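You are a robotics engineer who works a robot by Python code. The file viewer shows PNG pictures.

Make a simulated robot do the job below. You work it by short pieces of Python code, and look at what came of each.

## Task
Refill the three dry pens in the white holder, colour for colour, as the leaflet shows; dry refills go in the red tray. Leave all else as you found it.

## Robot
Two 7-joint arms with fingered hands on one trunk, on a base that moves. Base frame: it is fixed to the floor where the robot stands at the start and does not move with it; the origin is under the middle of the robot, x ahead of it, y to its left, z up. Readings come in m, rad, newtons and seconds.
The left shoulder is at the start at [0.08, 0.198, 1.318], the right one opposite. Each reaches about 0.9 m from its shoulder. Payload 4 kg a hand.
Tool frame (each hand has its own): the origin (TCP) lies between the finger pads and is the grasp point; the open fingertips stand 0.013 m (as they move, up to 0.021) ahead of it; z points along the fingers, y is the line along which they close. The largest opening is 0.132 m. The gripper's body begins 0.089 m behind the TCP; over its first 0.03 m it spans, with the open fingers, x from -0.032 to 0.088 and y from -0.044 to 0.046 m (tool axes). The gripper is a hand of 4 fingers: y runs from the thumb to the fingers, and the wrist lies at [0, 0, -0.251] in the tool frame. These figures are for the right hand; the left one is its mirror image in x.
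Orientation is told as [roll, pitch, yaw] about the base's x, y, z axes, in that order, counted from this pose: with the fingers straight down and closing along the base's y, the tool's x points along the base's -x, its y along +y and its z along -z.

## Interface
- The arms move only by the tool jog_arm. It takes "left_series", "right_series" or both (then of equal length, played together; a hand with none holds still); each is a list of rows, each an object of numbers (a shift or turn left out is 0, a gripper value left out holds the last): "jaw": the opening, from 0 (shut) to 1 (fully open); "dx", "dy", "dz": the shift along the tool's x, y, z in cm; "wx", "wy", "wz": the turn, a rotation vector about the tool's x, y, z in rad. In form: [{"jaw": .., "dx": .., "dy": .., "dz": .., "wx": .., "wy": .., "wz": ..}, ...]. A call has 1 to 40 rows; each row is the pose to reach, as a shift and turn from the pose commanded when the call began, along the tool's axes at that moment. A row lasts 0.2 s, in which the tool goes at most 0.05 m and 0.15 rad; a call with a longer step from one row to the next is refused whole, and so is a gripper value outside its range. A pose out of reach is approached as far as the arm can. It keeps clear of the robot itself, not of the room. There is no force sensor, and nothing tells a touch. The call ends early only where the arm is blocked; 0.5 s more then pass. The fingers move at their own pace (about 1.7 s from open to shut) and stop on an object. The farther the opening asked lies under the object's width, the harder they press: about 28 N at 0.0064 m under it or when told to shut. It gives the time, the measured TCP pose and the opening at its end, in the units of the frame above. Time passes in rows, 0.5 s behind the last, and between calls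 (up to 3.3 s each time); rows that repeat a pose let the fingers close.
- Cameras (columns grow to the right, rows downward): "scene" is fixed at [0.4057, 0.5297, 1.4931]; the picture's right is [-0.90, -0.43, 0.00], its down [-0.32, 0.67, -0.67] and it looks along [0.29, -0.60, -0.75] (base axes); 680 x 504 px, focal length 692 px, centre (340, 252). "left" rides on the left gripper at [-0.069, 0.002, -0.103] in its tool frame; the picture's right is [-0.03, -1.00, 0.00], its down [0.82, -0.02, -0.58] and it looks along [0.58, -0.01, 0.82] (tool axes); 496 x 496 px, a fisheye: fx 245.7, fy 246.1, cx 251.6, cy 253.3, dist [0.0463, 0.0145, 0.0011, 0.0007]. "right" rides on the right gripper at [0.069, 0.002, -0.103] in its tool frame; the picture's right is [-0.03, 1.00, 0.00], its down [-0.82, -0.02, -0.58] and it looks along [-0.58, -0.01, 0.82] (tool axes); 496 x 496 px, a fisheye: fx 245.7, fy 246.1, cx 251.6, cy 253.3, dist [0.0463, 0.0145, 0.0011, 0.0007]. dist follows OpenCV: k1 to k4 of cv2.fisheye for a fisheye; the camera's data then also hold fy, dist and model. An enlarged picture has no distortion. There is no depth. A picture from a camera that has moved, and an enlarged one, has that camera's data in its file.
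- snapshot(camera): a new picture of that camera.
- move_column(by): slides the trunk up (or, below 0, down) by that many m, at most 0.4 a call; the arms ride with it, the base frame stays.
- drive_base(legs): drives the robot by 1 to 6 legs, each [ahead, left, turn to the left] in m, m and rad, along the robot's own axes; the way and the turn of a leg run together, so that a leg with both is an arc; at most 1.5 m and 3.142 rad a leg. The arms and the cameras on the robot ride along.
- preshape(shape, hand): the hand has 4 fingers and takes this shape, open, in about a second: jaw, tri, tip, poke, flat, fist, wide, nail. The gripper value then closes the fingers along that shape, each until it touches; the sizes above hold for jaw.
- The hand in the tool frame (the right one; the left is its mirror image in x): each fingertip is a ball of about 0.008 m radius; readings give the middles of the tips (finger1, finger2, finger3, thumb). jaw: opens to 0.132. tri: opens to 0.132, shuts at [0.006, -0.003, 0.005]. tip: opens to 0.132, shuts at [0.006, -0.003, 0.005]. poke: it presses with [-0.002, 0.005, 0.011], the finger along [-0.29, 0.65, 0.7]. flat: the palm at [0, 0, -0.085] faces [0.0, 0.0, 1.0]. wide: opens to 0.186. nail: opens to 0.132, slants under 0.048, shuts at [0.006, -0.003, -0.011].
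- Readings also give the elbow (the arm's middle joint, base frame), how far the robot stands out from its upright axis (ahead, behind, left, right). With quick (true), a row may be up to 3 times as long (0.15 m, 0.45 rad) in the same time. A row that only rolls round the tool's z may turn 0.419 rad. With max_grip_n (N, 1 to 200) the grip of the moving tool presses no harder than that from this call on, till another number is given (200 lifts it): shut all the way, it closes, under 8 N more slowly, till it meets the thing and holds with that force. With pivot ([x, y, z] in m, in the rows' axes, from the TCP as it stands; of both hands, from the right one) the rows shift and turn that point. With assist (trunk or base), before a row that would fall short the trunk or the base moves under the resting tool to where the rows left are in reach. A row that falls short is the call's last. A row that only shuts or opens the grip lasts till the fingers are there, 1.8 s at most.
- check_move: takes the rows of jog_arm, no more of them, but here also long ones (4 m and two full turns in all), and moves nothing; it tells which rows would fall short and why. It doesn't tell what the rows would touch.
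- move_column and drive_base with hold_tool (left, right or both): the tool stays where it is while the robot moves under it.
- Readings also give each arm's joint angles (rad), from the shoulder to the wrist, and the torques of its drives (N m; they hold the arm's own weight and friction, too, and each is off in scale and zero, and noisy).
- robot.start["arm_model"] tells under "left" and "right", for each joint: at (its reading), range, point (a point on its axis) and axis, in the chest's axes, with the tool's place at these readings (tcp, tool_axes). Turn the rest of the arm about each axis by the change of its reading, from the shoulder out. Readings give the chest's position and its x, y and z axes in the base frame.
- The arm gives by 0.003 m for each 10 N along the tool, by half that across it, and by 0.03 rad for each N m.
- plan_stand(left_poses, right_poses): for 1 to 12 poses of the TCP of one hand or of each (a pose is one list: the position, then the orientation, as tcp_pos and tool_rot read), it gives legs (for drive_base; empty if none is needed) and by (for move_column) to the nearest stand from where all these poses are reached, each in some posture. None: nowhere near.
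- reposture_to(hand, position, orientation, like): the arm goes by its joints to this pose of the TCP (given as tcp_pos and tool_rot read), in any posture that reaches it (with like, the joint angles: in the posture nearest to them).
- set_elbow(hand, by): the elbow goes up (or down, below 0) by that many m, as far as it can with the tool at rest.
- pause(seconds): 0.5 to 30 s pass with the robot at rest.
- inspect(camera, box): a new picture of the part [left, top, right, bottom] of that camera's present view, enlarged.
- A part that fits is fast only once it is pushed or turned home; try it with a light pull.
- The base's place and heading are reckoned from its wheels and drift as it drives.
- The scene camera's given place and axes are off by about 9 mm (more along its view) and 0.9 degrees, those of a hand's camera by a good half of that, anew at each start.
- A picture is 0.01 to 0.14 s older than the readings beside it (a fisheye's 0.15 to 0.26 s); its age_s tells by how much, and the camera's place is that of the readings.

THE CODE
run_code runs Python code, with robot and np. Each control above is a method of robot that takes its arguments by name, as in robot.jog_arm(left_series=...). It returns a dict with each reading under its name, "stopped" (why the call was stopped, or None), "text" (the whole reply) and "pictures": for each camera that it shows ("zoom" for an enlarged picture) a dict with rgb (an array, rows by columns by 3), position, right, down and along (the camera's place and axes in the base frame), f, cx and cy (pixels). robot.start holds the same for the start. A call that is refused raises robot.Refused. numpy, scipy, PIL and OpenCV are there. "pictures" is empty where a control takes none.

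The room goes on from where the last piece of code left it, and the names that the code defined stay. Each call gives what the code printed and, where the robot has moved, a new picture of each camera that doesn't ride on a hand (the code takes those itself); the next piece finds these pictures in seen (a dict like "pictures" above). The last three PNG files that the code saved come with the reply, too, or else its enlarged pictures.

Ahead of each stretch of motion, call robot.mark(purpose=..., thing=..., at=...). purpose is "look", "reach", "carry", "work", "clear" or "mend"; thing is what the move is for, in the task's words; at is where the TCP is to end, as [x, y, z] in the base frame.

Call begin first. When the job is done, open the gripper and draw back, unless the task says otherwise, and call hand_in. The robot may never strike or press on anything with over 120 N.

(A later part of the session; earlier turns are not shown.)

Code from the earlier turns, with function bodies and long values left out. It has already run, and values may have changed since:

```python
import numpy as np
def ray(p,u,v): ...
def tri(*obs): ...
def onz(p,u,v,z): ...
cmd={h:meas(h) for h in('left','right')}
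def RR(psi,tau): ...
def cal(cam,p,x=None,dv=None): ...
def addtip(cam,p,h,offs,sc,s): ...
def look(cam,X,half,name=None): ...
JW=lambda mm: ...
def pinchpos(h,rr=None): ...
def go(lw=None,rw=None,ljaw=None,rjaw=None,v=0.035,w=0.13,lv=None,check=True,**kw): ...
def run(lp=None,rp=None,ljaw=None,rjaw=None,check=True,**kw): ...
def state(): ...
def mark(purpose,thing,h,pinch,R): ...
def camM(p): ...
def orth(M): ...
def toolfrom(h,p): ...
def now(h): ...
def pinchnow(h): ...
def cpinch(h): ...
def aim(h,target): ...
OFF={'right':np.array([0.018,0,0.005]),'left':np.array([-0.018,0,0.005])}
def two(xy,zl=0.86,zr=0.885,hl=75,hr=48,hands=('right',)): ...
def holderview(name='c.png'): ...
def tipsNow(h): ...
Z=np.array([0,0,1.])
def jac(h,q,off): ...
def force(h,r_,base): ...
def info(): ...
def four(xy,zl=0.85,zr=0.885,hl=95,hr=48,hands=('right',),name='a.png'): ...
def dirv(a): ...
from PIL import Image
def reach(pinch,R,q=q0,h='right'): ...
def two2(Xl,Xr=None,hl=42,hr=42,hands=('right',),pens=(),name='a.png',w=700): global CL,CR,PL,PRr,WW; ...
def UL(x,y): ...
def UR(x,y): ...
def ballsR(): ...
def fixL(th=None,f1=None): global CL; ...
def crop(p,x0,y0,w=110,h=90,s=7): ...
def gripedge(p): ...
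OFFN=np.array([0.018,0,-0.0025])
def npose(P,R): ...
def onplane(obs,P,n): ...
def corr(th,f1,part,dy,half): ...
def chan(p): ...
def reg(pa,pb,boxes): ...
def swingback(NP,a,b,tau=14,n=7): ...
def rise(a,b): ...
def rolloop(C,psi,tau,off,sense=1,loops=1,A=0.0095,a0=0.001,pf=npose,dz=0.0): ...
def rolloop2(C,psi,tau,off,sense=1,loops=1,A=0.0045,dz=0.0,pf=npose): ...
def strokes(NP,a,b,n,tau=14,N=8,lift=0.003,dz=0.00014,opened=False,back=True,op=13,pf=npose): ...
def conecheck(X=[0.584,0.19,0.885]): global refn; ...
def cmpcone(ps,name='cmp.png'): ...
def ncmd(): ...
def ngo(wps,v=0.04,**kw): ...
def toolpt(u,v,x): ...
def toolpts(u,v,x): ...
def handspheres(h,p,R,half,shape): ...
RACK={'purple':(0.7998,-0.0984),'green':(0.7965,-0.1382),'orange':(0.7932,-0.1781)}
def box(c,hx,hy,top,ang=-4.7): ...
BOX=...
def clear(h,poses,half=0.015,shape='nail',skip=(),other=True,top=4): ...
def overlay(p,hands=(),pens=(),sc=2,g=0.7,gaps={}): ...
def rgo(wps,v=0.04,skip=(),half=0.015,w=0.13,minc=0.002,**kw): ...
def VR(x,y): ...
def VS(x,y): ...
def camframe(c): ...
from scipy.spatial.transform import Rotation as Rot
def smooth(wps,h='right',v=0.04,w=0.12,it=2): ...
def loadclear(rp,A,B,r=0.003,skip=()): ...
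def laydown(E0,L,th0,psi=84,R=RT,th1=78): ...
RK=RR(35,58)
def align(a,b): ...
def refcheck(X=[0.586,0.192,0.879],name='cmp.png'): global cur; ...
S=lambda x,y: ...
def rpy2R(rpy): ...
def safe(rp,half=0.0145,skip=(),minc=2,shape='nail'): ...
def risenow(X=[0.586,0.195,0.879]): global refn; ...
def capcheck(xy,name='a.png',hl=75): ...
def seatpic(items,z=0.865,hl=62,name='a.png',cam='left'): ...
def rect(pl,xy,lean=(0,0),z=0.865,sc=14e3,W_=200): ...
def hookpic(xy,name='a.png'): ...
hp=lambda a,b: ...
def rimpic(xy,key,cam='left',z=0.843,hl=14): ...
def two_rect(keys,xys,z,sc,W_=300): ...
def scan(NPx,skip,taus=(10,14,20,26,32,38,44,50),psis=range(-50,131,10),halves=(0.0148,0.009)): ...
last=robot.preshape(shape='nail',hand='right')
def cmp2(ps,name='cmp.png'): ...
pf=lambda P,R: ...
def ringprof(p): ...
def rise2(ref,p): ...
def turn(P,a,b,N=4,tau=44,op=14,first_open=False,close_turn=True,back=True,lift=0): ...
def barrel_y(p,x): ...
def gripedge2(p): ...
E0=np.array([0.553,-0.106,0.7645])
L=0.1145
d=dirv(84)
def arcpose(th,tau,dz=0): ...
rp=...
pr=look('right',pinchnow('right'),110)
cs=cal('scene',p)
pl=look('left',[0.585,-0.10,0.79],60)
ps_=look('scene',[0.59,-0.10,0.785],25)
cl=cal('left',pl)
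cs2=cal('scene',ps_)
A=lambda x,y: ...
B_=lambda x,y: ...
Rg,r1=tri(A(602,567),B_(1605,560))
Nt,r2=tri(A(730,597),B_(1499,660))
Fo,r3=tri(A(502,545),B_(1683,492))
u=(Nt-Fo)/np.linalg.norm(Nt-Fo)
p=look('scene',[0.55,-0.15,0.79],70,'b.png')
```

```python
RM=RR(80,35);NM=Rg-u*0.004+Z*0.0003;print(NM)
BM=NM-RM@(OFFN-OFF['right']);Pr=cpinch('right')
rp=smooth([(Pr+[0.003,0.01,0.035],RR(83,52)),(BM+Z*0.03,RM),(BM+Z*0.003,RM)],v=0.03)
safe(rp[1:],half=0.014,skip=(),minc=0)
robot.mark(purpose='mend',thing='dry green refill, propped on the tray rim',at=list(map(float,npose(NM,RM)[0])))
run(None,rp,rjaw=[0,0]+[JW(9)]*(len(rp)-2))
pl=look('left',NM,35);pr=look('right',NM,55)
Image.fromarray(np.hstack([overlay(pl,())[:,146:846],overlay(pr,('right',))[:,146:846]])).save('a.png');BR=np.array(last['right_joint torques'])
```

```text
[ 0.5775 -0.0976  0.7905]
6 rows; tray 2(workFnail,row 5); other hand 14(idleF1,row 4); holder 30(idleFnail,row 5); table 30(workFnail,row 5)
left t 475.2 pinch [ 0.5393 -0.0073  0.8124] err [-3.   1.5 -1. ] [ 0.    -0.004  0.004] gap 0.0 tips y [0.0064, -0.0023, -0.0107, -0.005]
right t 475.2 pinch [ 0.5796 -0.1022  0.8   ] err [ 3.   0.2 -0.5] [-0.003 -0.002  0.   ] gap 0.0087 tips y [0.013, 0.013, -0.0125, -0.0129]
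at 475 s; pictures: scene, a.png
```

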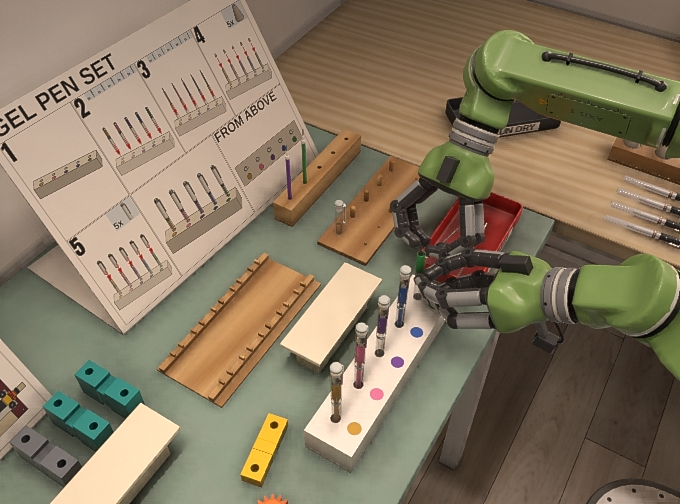

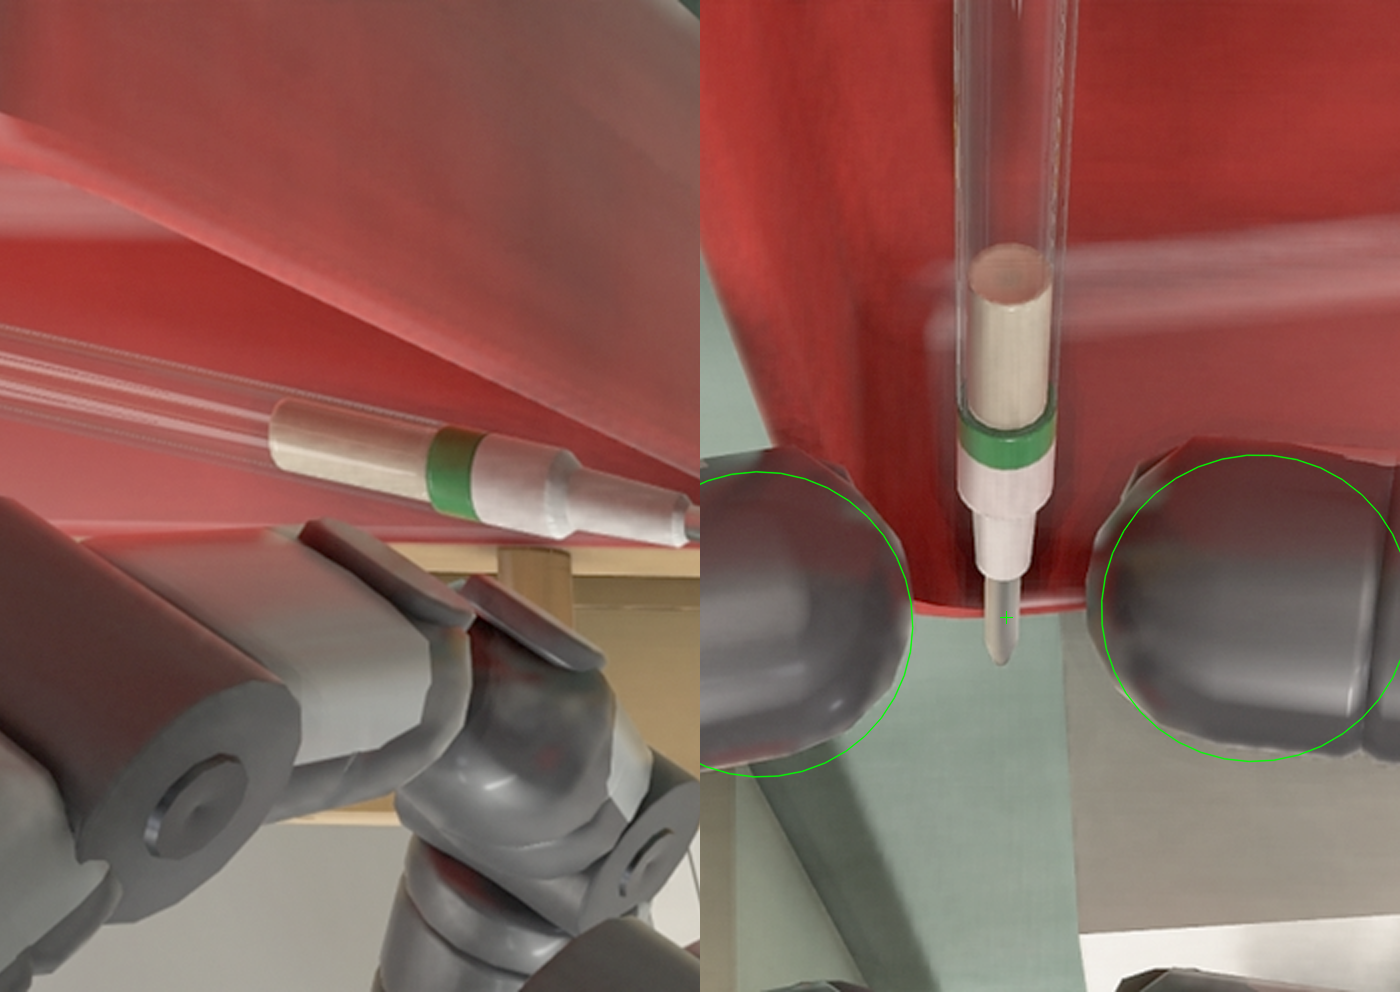

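```python
cl=cal('left',pl);cr=cal('right',pr)
Rg,r1=tri((cl,(456+146)/2,475/2),(cr,(1006-700+146)/2,432/2));print(Rg,r1)
Fo,r2=tri((cl,(280+146)/2,434/2),(cr,(1010-700+146)/2,274/2));print(Fo,r2)
Nm,r3=tri((cl,(450+146)/2,598/2),(cr,(996-700+146)/2,480/2));t,R=now('right');print('nail mid seen',Nm,r3,'pred',t+R@OFFN,'cmd',ncmd())
trayB=BOX.pop('tray')
a_=-0.082
BOX['tray wall']=(np.array([0.5875,-0.176]),0.002,0.092,0.788,a_);BOX['tray end']=(np.array([0.549,-0.081]),0.047,0.002,0.788,a_)
for roll in (0,10,15,20):
    RM2=Rot.from_rotvec(-np.radians(roll)*dirv(80)).as_matrix()@RM
    NM=Fo*0.5+Rg*0.5+Z*0.001
    print(roll,clear('right',[npose(NM,RM2)],0.0125),'|',clear('right',[npose(NM+[-0.012,-0.028,-0.004],RM2)],0.0125))
```

```text
[ 0.5798 -0.0961  0.7851] [0.0011, 0.0011]
[ 0.578  -0.1071  0.7826] [0.0016, 0.0016]
nail mid seen [ 0.5807 -0.0985  0.7913] [0.0027, 0.0027] pred [ 0.5798 -0.0976  0.7917] cmd [ 0.5775 -0.0976  0.7935]
0 tray wall -4(workT0,row 0); tray end 11(workFnail,row 0); table 22(workFnail,row 0); other hand 26(idleF1,row 0) | tray wall -7(workT0,row 0); table 18(workFnail,row 0); tray end 19(idleFnail,row 0); other hand 46(idleF1,row 0)
10 tray wall -2(workT0,row 0); tray end 11(workF0,row 0); table 20(workF0,row 0); other hand 21(idleF1,row 0) | tray wall -3(workT0,row 0); table 16(workF0,row 0); tray end 17(idleFnail,row 0); other hand 44(idleF1,row 0)
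15 tray wall -1(workT0,row 0); tray end 10(idleF0,row 0); table 17(workF0,row 0); other hand 20(idleF1,row 0) | tray wall -1(workT0,row 0); table 13(workF0,row 0); tray end 15(idleF0,row 0); other hand 44(idleF1,row 0)
20 tray wall 1(workT0,row 0); tray end 7(idleF0,row 0); table 14(workF0,row 0); other hand 20(idleF1,row 0) | tray wall 1(workT0,row 0); table 10(workF0,row 0); tray end 13(idleF0,row 0); other hand 45(idleF1,row 0)
at 475 s; pictures: none, as the robot has not moved
```

```python
RM2=Rot.from_rotvec(-np.radians(18)*dirv(80)).as_matrix()@RM
NM=np.array([0.5782,-0.0940,0.7880]);n0=ncmd()
Rh=lambda a:Rot.from_rotvec(-np.radians(a)*dirv(80)).as_matrix()@RM
rp=[npose(n0+(NM-n0)*u_,Rh(a)) for u_,a in ((0.15,6),(0.45,12),(0.8,18),(1,18),(1,18))];jw=[JW(9)]*4+[0]
run(None,rp,rjaw=jw,max_grip_n=5)
pr=look('right',NM,55);a=overlay(pr,())
mv=np.array([-0.014,-0.028,-0.003])
run(None,[npose(NM+mv*u_+Z*0.002*np.sin(np.pi*u_),RM2) for u_ in (0.1,0.35,0.65,0.9,1)],rjaw=0)
pr=look('right',NM+mv,80);pl=look('left',NM+mv,45)
Image.fromarray(np.hstack([a[:,196:796],overlay(pr,())[:,196:796],overlay(pl,())[:,146:846]])).save('a.png');info()
```

```text
left t 477.2 pinch [ 0.5393 -0.0071  0.8124] err [-3.   1.7 -1. ] [ 0.    -0.004  0.004] gap 0.0 tips y [0.0064, -0.0023, -0.0104, -0.0047]
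right t 477.2 pinch [ 0.5767 -0.0976  0.7955] err [1.4 0.8 0.9] [0.004 0.002 0.002] gap 0.0 tips y [0.0072, 0.0059, -0.0059, -0.0082]
left t 478.8 pinch [ 0.5391 -0.0071  0.8125] err [-3.2  1.7 -0.9] [ 0.    -0.004  0.004] gap 0.0 tips y [0.0064, -0.0023, -0.0119, -0.0046]
right t 478.8 pinch [ 0.5625 -0.1259  0.7921] err [1.2 0.5 0.5] [0.004 0.002 0.002] gap 0.0 tips y [0.0057, 0.0059, -0.0064, -0.0075]
tips [  6.4   6.   -2.3   0.7 -11.9   6.9  -4.6   6.2] [  5.7 -12.3   5.9 -11.8  -6.4 -11.8  -7.5 -10.8]
F L [ 5.6 -1.6  0.7] R [ 0.2  0.6 -1.8]
[ 0.5391 -0.0061  0.8131] [ 0.563  -0.1262  0.7934]
at 479 s; pictures: scene, a.png
```

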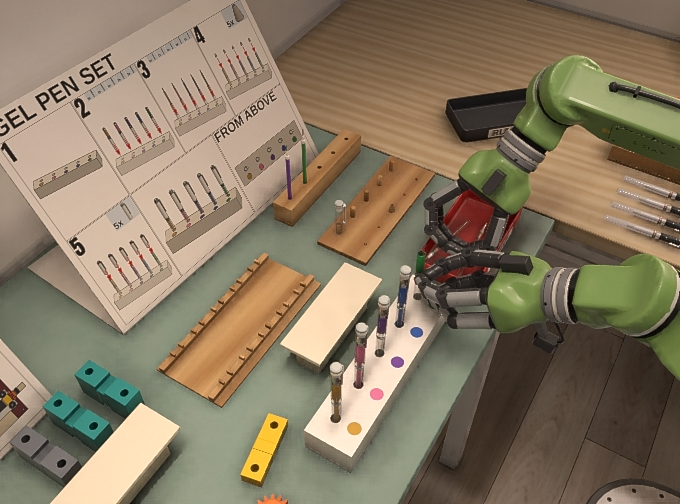

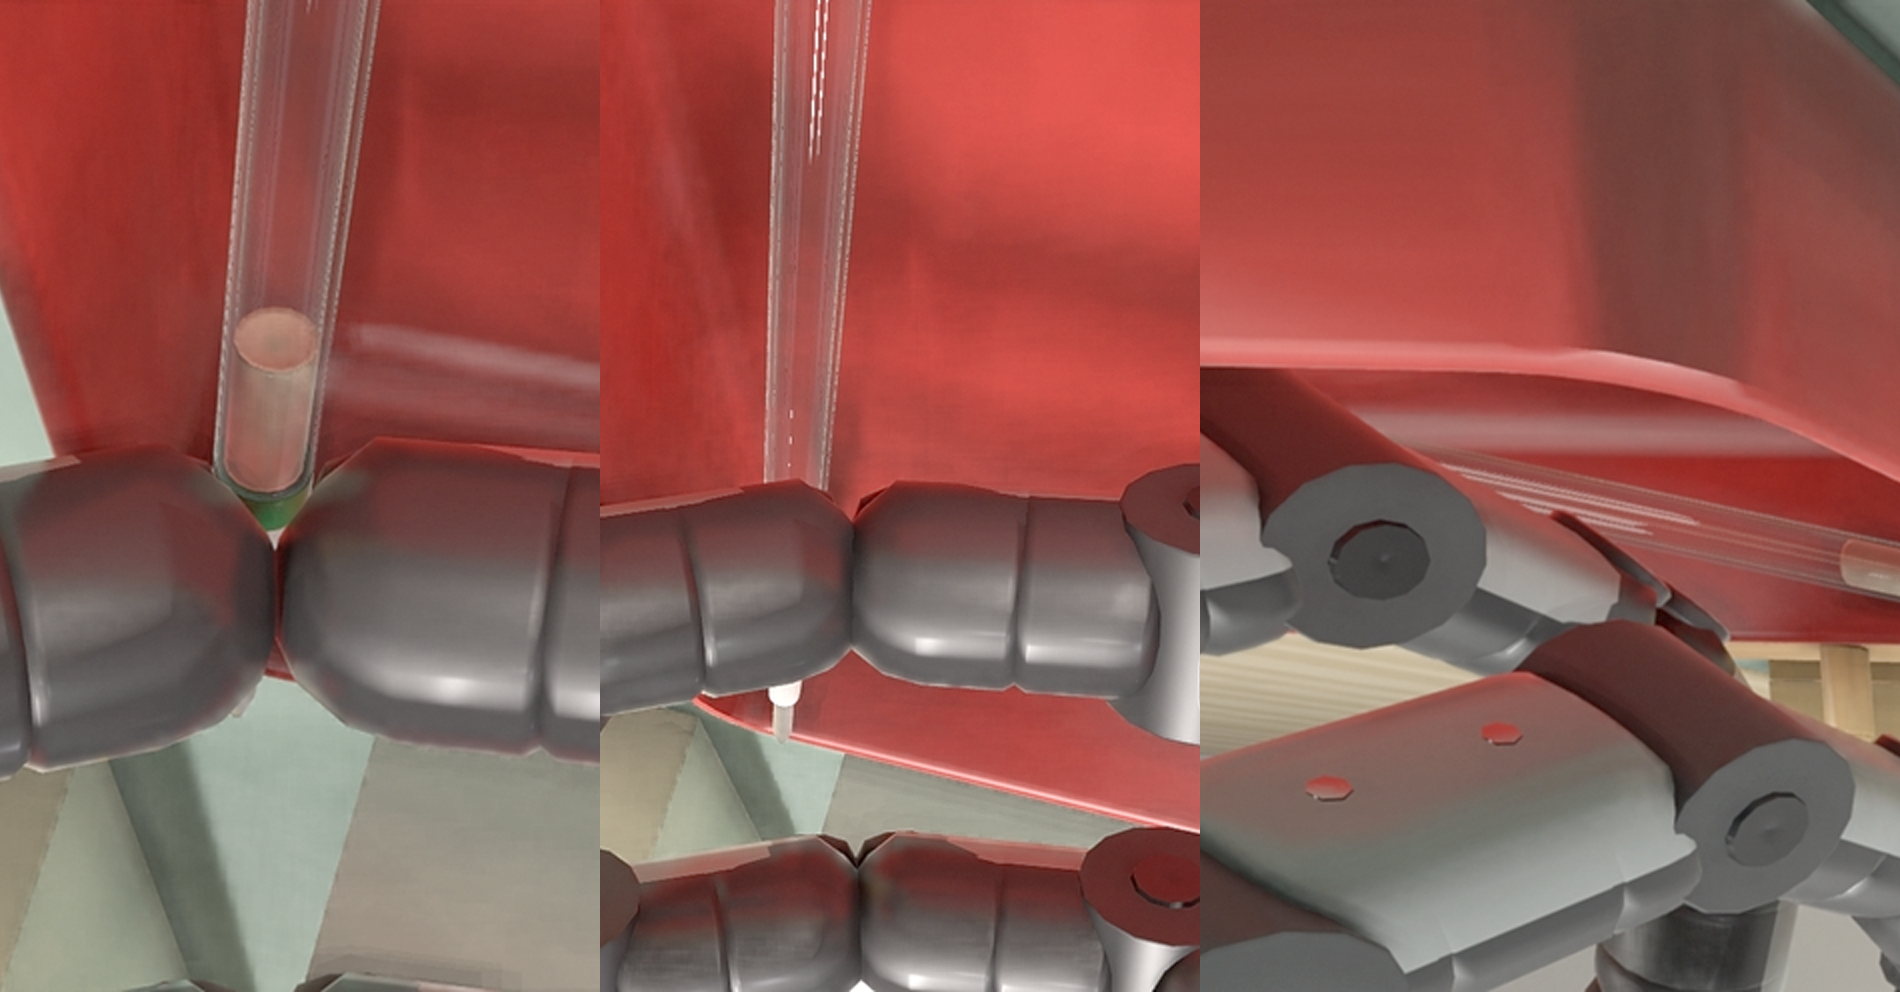

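```python
pl=look('left',[0.577,-0.10,0.785],60);pr=look('right',[0.575,-0.11,0.783],130);p=look('scene',[0.57,-0.14,0.78],45)
Image.fromarray(np.hstack([overlay(pl,()),overlay(pr,())])).save('a.png');Image.fromarray(overlay(p,())).save('b.png')
```

```text
at 479 s; pictures: a.png, b.png
```

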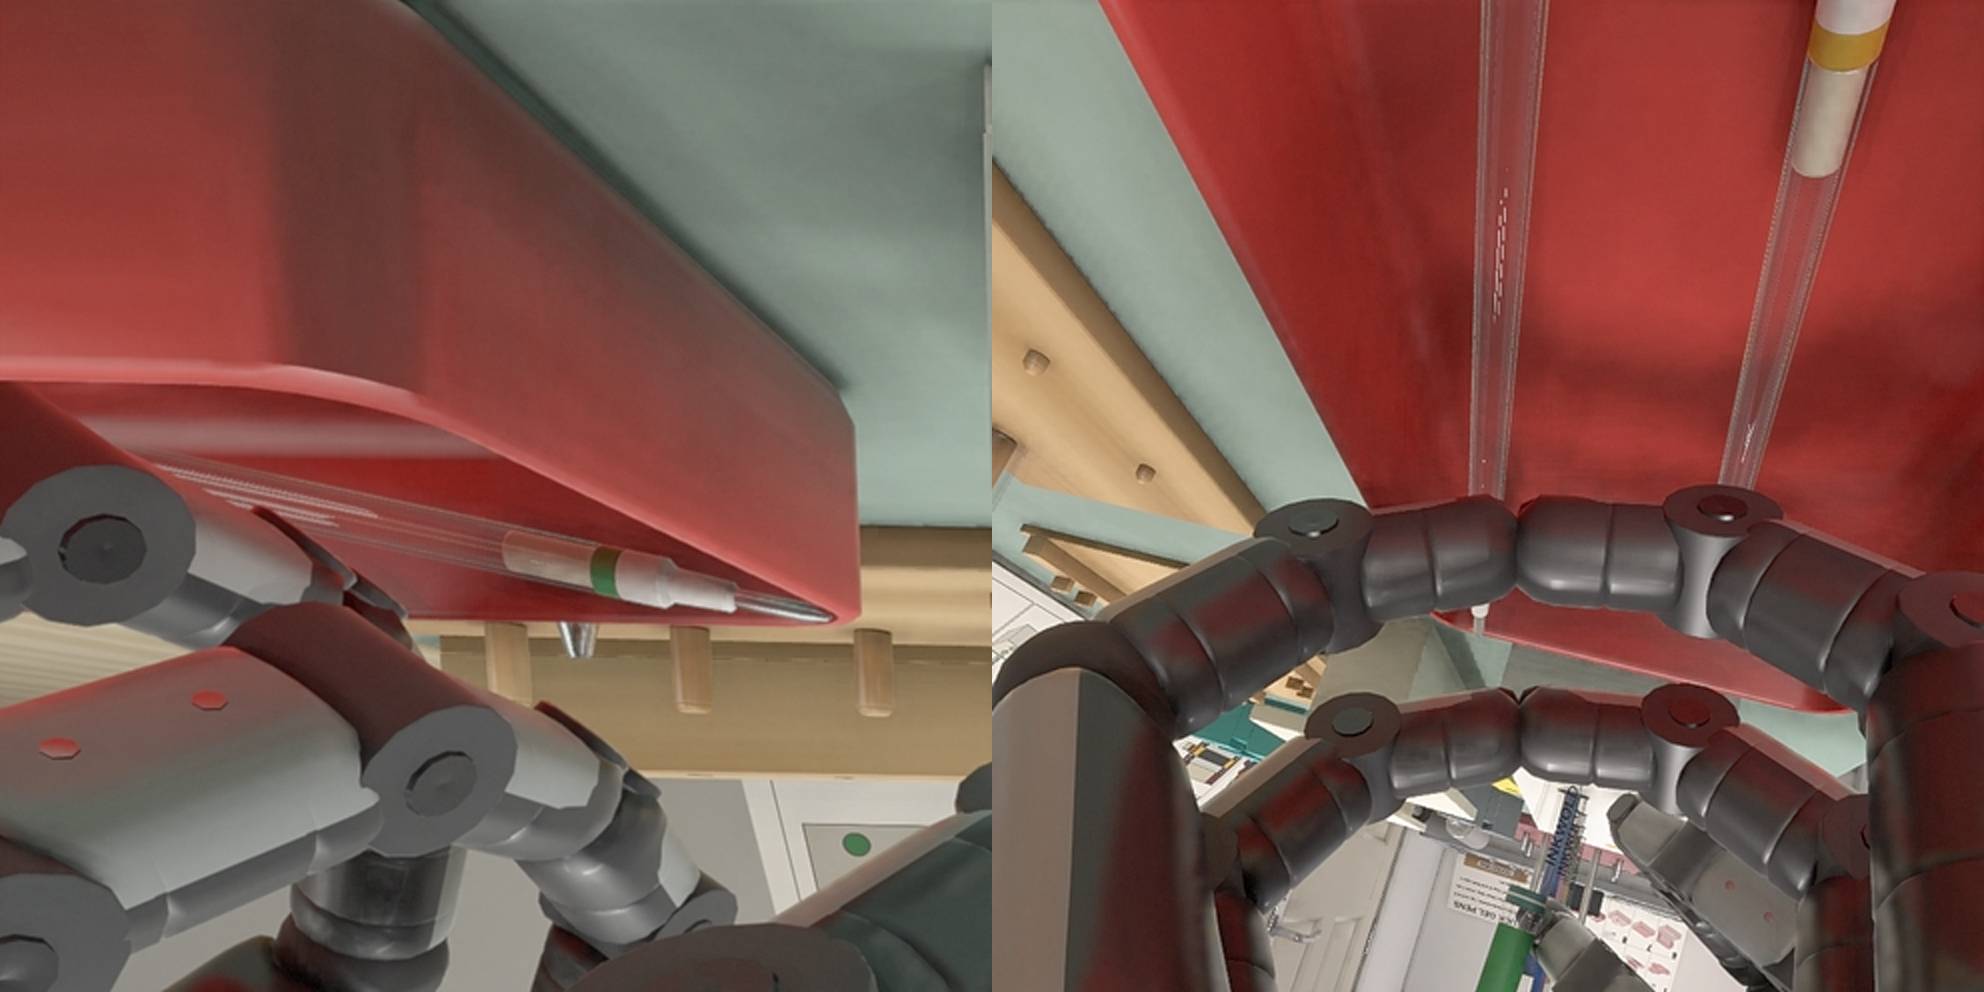

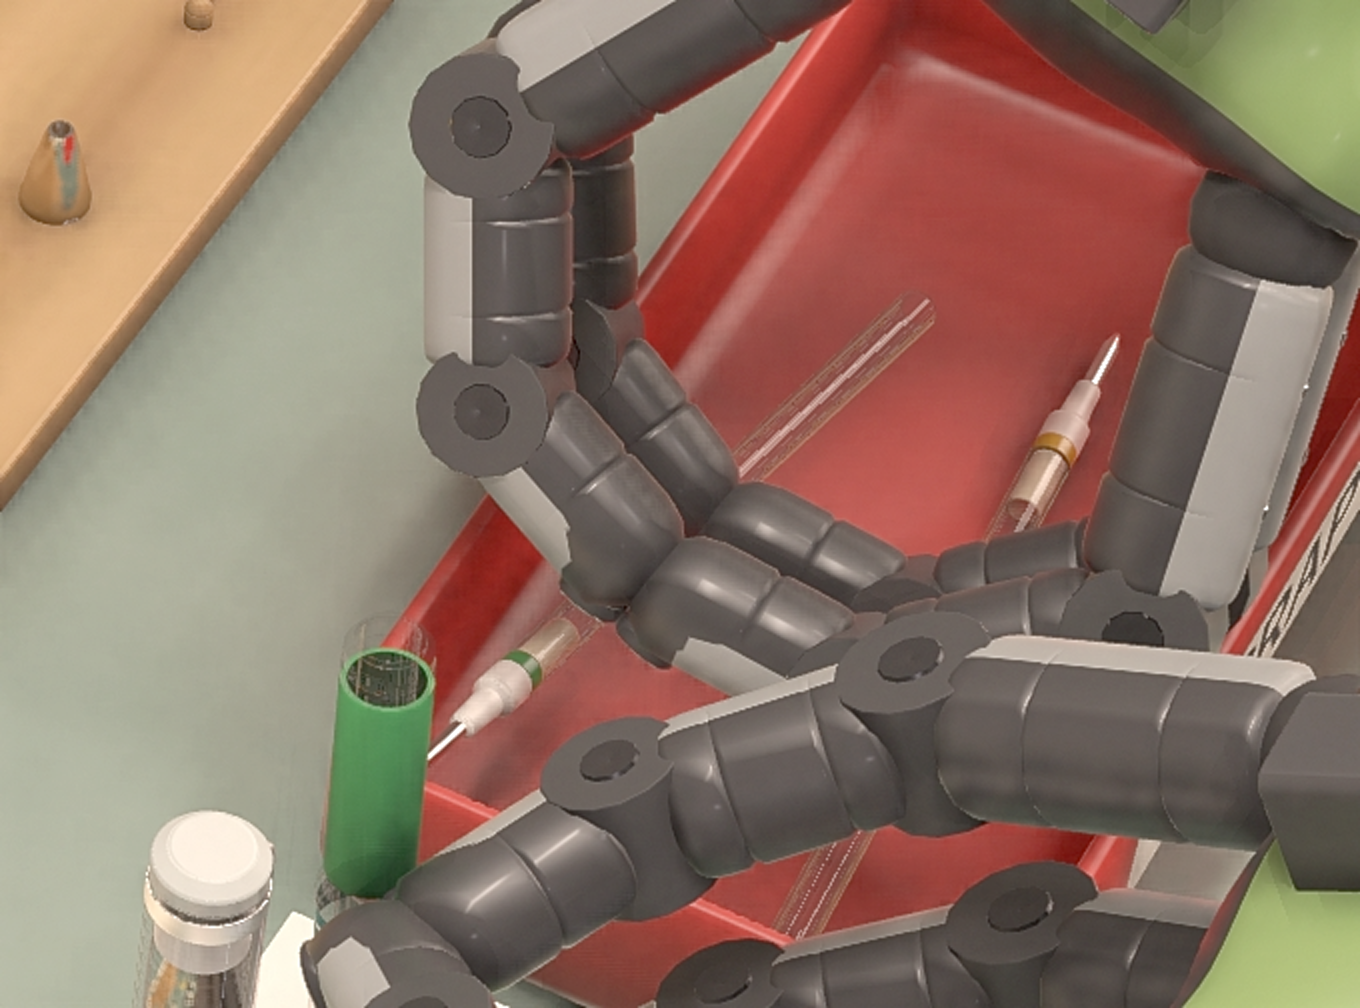

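```python
cl=cal('left',pl);cr=cal('right',pr);cs=cal('scene',p)
def plane(c,a,b):
    o,d1=ray(c,a[0]/2,a[1]/2);_,d2=ray(c,b[0]/2,b[1]/2);n=np.cross(d1,d2);return o,n/np.linalg.norm(n)
def line_at(pls,y):
    A_=[n for o,n in pls]+[np.array([0,1.,0])*50];b_=[n@o for o,n in pls]+[y*50]
    return np.linalg.lstsq(np.array(A_),np.array(b_),rcond=None)[0]
rim=[plane(cr,(1100-992,0),(1368-992,505)),plane(cs,(855,0),(385,640))]
rf=[plane(cr,(1514-992,0),(1487-992,495)),plane(cs,(918,308),(520,668)),plane(cl,(170,468),(604,573))]
for y in (-0.10,-0.12,-0.14): print(y,'rim',line_at(rim,y),'refill',line_at(rf,y),line_at(rf[::2],y))
print('tip',tri((cl,835/2,617/2),(cr,(1479-992)/2,633/2)))
t,R=now('right');print('nail pred',t+R@OFFN,ncmd())
print('nail seen',tri((cl,345/2,585/2),(cr,(1522-992)/2,508/2)))
print('thumb knuckle',tri((cr,(1312-992)/2,520/2),(cs,600/2,355/2)))
```

```text
-0.1 rim [ 0.5918 -0.1     0.7897] refill [ 0.5774 -0.1     0.7848] [ 0.5774 -0.1     0.7848]
-0.12 rim [ 0.5898 -0.12    0.7901] refill [ 0.5738 -0.12    0.7806] [ 0.5737 -0.12    0.7806]
-0.14 rim [ 0.5878 -0.14    0.7904] refill [ 0.5701 -0.14    0.7764] [ 0.57   -0.14    0.7764]
tip (array([ 0.5826, -0.0734,  0.7892]), [0.0003, 0.0003])
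nail pred [ 0.566  -0.1218  0.7868] [ 0.5642 -0.122   0.785 ]
nail seen (array([ 0.5668, -0.1237,  0.7866]), [0.0021, 0.0021])
thumb knuckle (array([ 0.5857, -0.1421,  0.8003]), [0.0021, 0.0021])
at 479 s; pictures: none, as the robot has not moved
```

```python
BOX['tray wall']=(np.array([0.5842,-0.176]),0.0013,0.098,0.789,-0.09);BOX['tray end']=(np.array([0.549,-0.0745]),0.047,0.0013,0.789,-0.082)
BOX['tray wall2']=(np.array([0.4975,-0.168]),0.0013,0.098,0.789,-0.09)
NT=np.array([0.5778,-0.098,0.7852])
for tau in (25,35):
  for roll in (20,26,32):
    RM2=Rot.from_rotvec(-np.radians(roll)*dirv(80)).as_matrix()@RR(80,tau)
    print(tau,roll,clear('right',[npose(NT,RM2)],0.012),'|',clear('right',[npose(NT+[-0.006,-0.02,-0.001],RM2)],0.012,top=3))
```

```text
25 20 tray wall 0(workT0,row 0); tray end 4(idleF0,row 0); tray wall2 6(workF1,row 0); other hand 10(idleF1,row 0) | tray wall 2(workT0,row 0); tray wall2 3(workF1,row 0); tray end 4(idleF0,row 0)
25 26 tray wall2 0(workF1,row 0); tray end 1(idleF0,row 0); tray wall 2(workT0,row 0); other hand 10(idleF2,row 0) | tray wall2 -3(workF1,row 0); tray end 1(idleF0,row 0); tray wall 3(workT0,row 0)
25 32 tray wall2 -3(workF1,row 0); tray end -2(idleF1,row 0); tray wall 2(workTnail,row 0); table 9(workF0,row 0) | tray wall2 -7(workF1,row 0); tray end -0(idleF0,row 0); tray wall 5(workT0,row 0)
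35 20 tray wall -0(workT0,row 0); tray wall2 4(workF1,row 0); tray end 5(idleF0,row 0); table 15(workF0,row 0) | tray wall2 1(workF1,row 0); tray wall 1(workT0,row 0); tray end 10(idleF0,row 0)
35 26 tray wall2 -1(workF1,row 0); tray wall 1(workT0,row 0); tray end 1(idleF0,row 0); table 11(workF0,row 0) | tray wall2 -5(workF1,row 0); tray wall 3(workT0,row 0); tray end 8(idleF0,row 0)
35 32 tray end -3(idleF0,row 0); tray wall2 -2(workF1,row 0); tray wall 2(workTnail,row 0); table 8(workF0,row 0) | tray wall2 -6(workF1,row 0); tray wall 4(workT0,row 0); tray end 5(idleF0,row 0)
at 479 s; pictures: none, as the robot has not moved
```

```python
RM3=Rot.from_rotvec(-np.radians(21)*dirv(80)).as_matrix()@RR(80,30)
NM=NT-np.array([0.0018,0.0,0.0012]);n0=ncmd();Rs=cmd['right'][1]
rp=[npose(n0+Z*0.003,Rs),npose(n0+(NM-n0)*0.5+Z*0.008,Rs),npose(NM+Z*0.007,RM3),npose(NM+Z*0.002,RM3),npose(NM,RM3)]
run(None,rp,rjaw=JW(8))
pl=look('left',NT,35);pr=look('right',NT,55)
Image.fromarray(np.hstack([overlay(pl,())[:,146:846],overlay(pr,('right',))[:,146:846]])).save('a.png');info()
t,R=now('right');print(t+R@OFFN)
```

```text
left t 480.8 pinch [ 0.5393 -0.0071  0.8124] err [-3.   1.7 -1. ] [-0.001 -0.004  0.002] gap 0.0 tips y [0.0064, -0.0023, -0.0101, -0.005]
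right t 480.8 pinch [ 0.5723 -0.101   0.792 ] err [-0.4  0.7  1.1] [ 0.001 -0.002  0.003] gap 0.0073 tips y [0.012, 0.0119, -0.0121, -0.0122]
tips [  6.4   6.   -2.3   0.7 -10.1   7.2  -5.    4.3] [ 12.  -10.9  11.9 -11.7 -12.1 -11.2 -12.2 -11.6]
F L [ 6.  -1.6  0.3] R [-0.4 -0.3 -1. ]
[ 0.5391 -0.006   0.8131] [ 0.5731 -0.1022  0.7934]
[ 0.5765 -0.0985  0.7866]
at 481 s; pictures: scene, a.png
```

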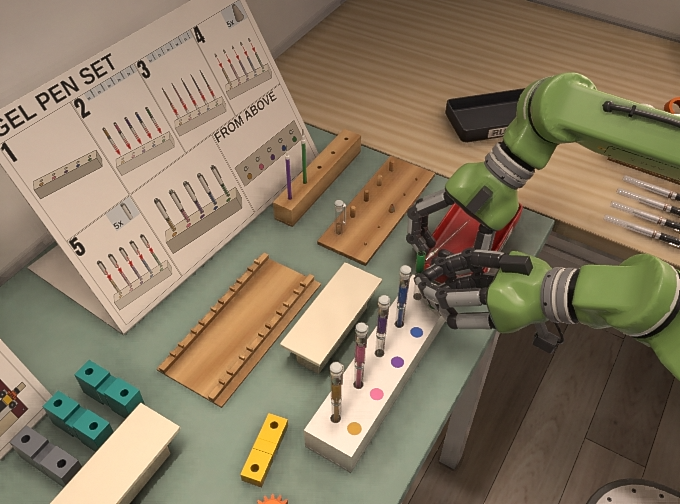

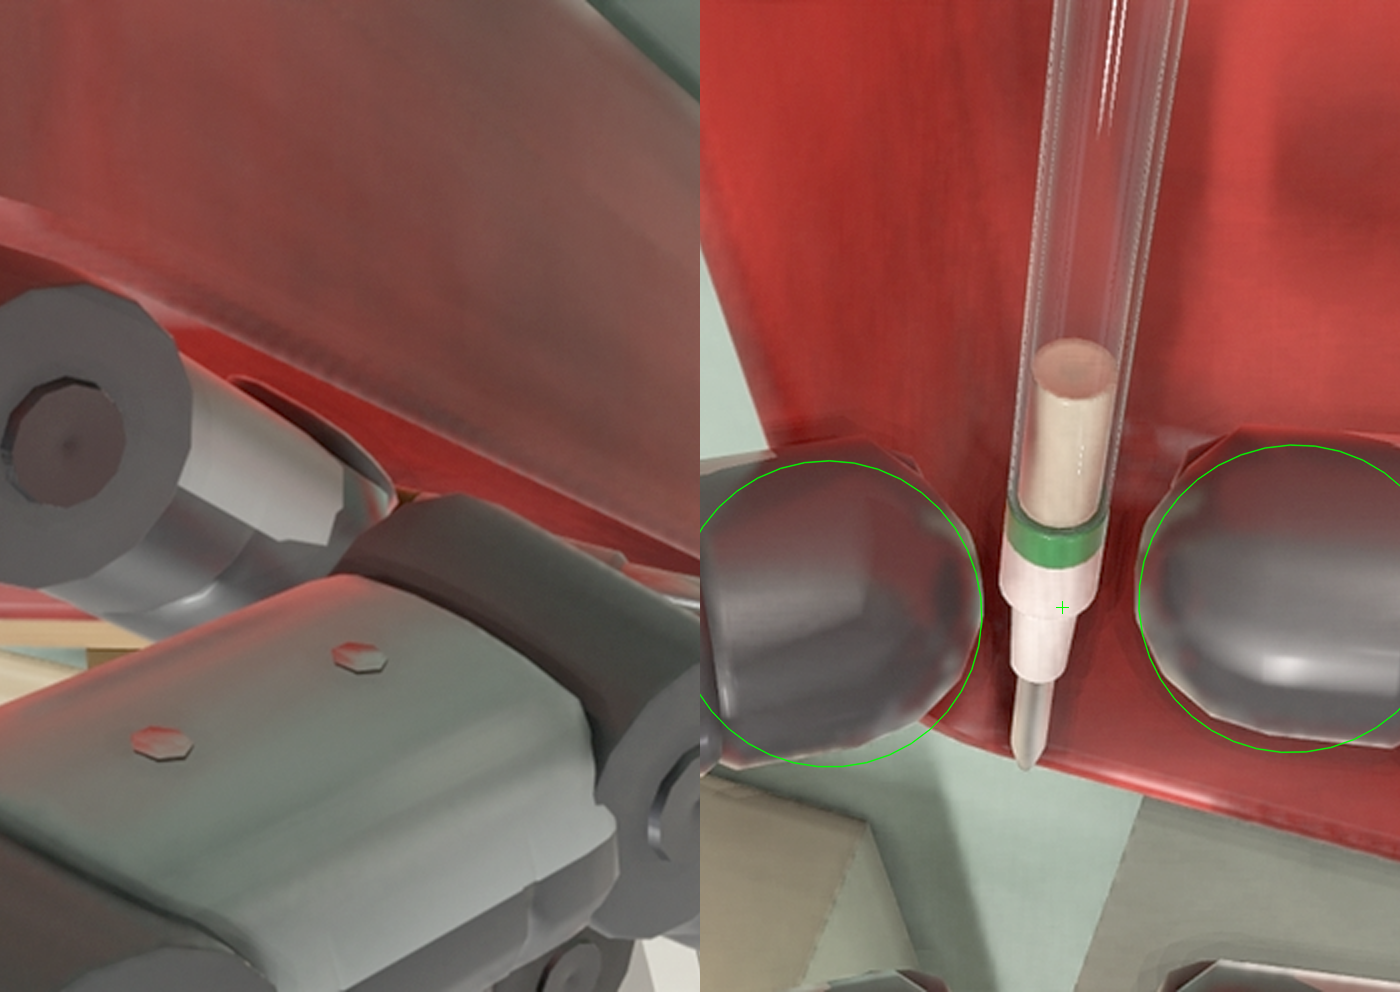

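```python
NM=ncmd()+np.array([0.0,0,-0.002]);mv=np.array([-0.004,-0.022,0.0])
rp=[npose(NM,RM3)]*3+[npose(NM+mv*u_,RM3) for u_ in (0.1,0.35,0.65,0.9,1)]
run(None,rp,rjaw=[JW(8),JW(8),0],max_grip_n=6)
pr=look('right',NT+mv,90);pl=look('left',NT+mv,45)
Image.fromarray(np.hstack([overlay(pr,()),overlay(pl,())[:,146:846]])).save('a.png');info()
```

```text
left t 483.2 pinch [ 0.5393 -0.0072  0.8125] err [-3.   1.6 -0.9] [ 0.    -0.004  0.004] gap 0.0 tips y [0.0064, -0.0023, -0.0101, -0.0037]
right t 483.2 pinch [ 0.5697 -0.122   0.7902] err [0.9 1.8 1.4] [ 0.003 -0.001  0.005] gap 0.0013 tips y [0.0077, 0.0075, -0.0068, -0.0088]
tips [  6.4   6.   -2.3   0.7 -10.1   7.2  -3.7   3.7] [  7.7 -10.9   7.5 -12.1  -6.8 -12.2  -8.8 -10.8]
F L [ 7.4 -2.  -0.7] R [-0.3 -0.3 -1.3]
[ 0.539  -0.0061  0.8132] [ 0.5694 -0.121   0.79  ]
at 483 s; pictures: scene, a.png
```

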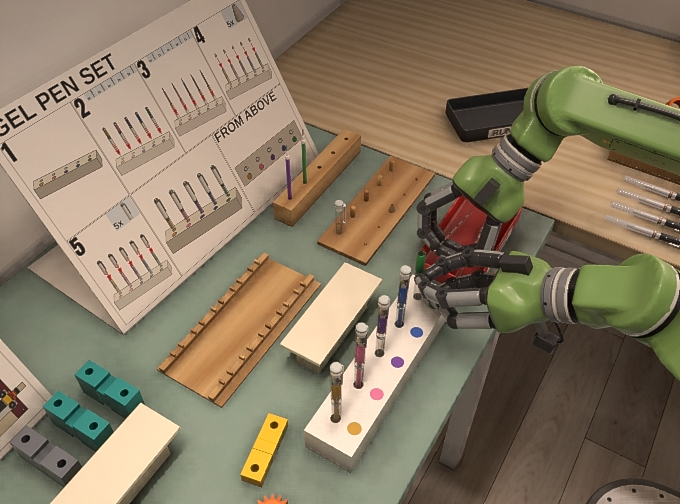

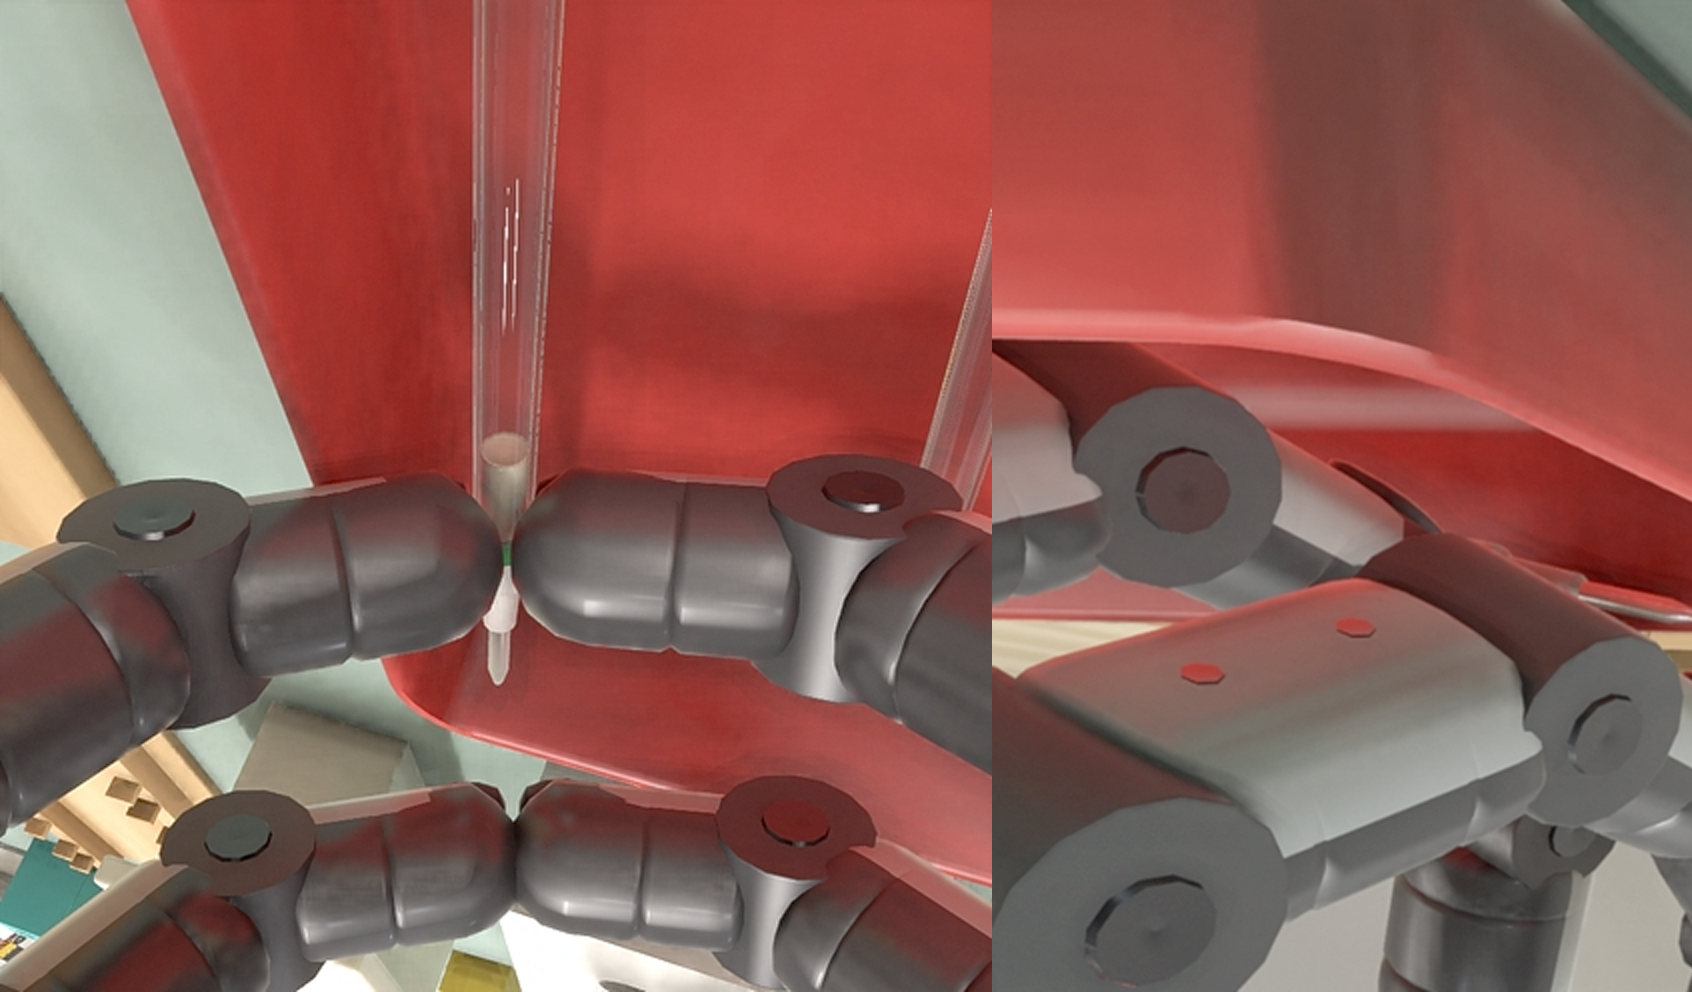

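```python
for k in ('tray wall','tray wall2','tray end'): BOX.pop(k)
BOX['tray']=trayB
n0=ncmd()
robot.mark(purpose='clear',thing='dry green refill in the tray',at=list(map(float,npose(n0+Z*0.03,RM3)[0])))
run(None,[cmd['right'],npose(n0+Z*0.008+[-0.001,0,0],RM3),npose(n0+Z*0.025+[-0.002,-0.004,0],RM3)],rjaw=JW(7))
p=look('scene',[0.55,-0.16,0.78],60);pr=look('right',[0.56,-0.15,0.77],150)
Image.fromarray(np.hstack([overlay(p,())[:992,200:1160],overlay(pr,())])).save('b.png')
G=np.r_[RACK['green'],0.8725]+[-0.002,0.002,0];pre=G-dirv(35)*0.022+Z*0.006;Pr=cpinch('right')
rp=smooth([(Pr+[0.02,-0.04,0.06],RR(68,42)),([0.70,-0.19,0.90],RR(43,57)),(pre,RK)],v=0.035)
safe(rp,half=0.014,skip=())
mark('reach','new green refill in the rack','right',G,RK)
run(None,rp,rjaw=JW(12))
pr=look('right',G,70);a=overlay(pr,('right',))
p=look('scene',G,45);b=overlay(p,('right',))
Image.fromarray(np.hstack([a[:,146:846],b[:992,330:1030]])).save('a.png')
```

```text
left t 484.9 pinch [ 0.5393 -0.0072  0.8125] err [-3.   1.6 -0.9] [ 0.    -0.004  0.004] gap 0.0 tips y [0.0064, -0.0023, -0.0101, -0.0037]
right t 484.9 pinch [ 0.5661 -0.128   0.8159] err [-0.6 -0.3  2. ] [ 0.    -0.002  0.002] gap 0.0066 tips y [0.0107, 0.0112, -0.0104, -0.0116]
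11 rows; new green 7(idleTnail,row 10); tray 17(workF0,row 0); new purple 23(idleF0,row 10); other hand 37(idleF1,row 0)
left t 487.6 pinch [ 0.5393 -0.0075  0.8124] err [-3.   1.3 -1. ] [ 0.    -0.004  0.002] gap 0.0 tips y [0.0064, -0.0027, -0.0101, -0.0037]
right t 487.6 pinch [ 0.777  -0.1511  0.8796] err [ 0.5 -2.3  1.2] [ 0.002 -0.002  0.   ] gap 0.011 tips y [0.0137, 0.0144, -0.0138, -0.0139]
at 488 s; pictures: scene, b.png, a.png
```

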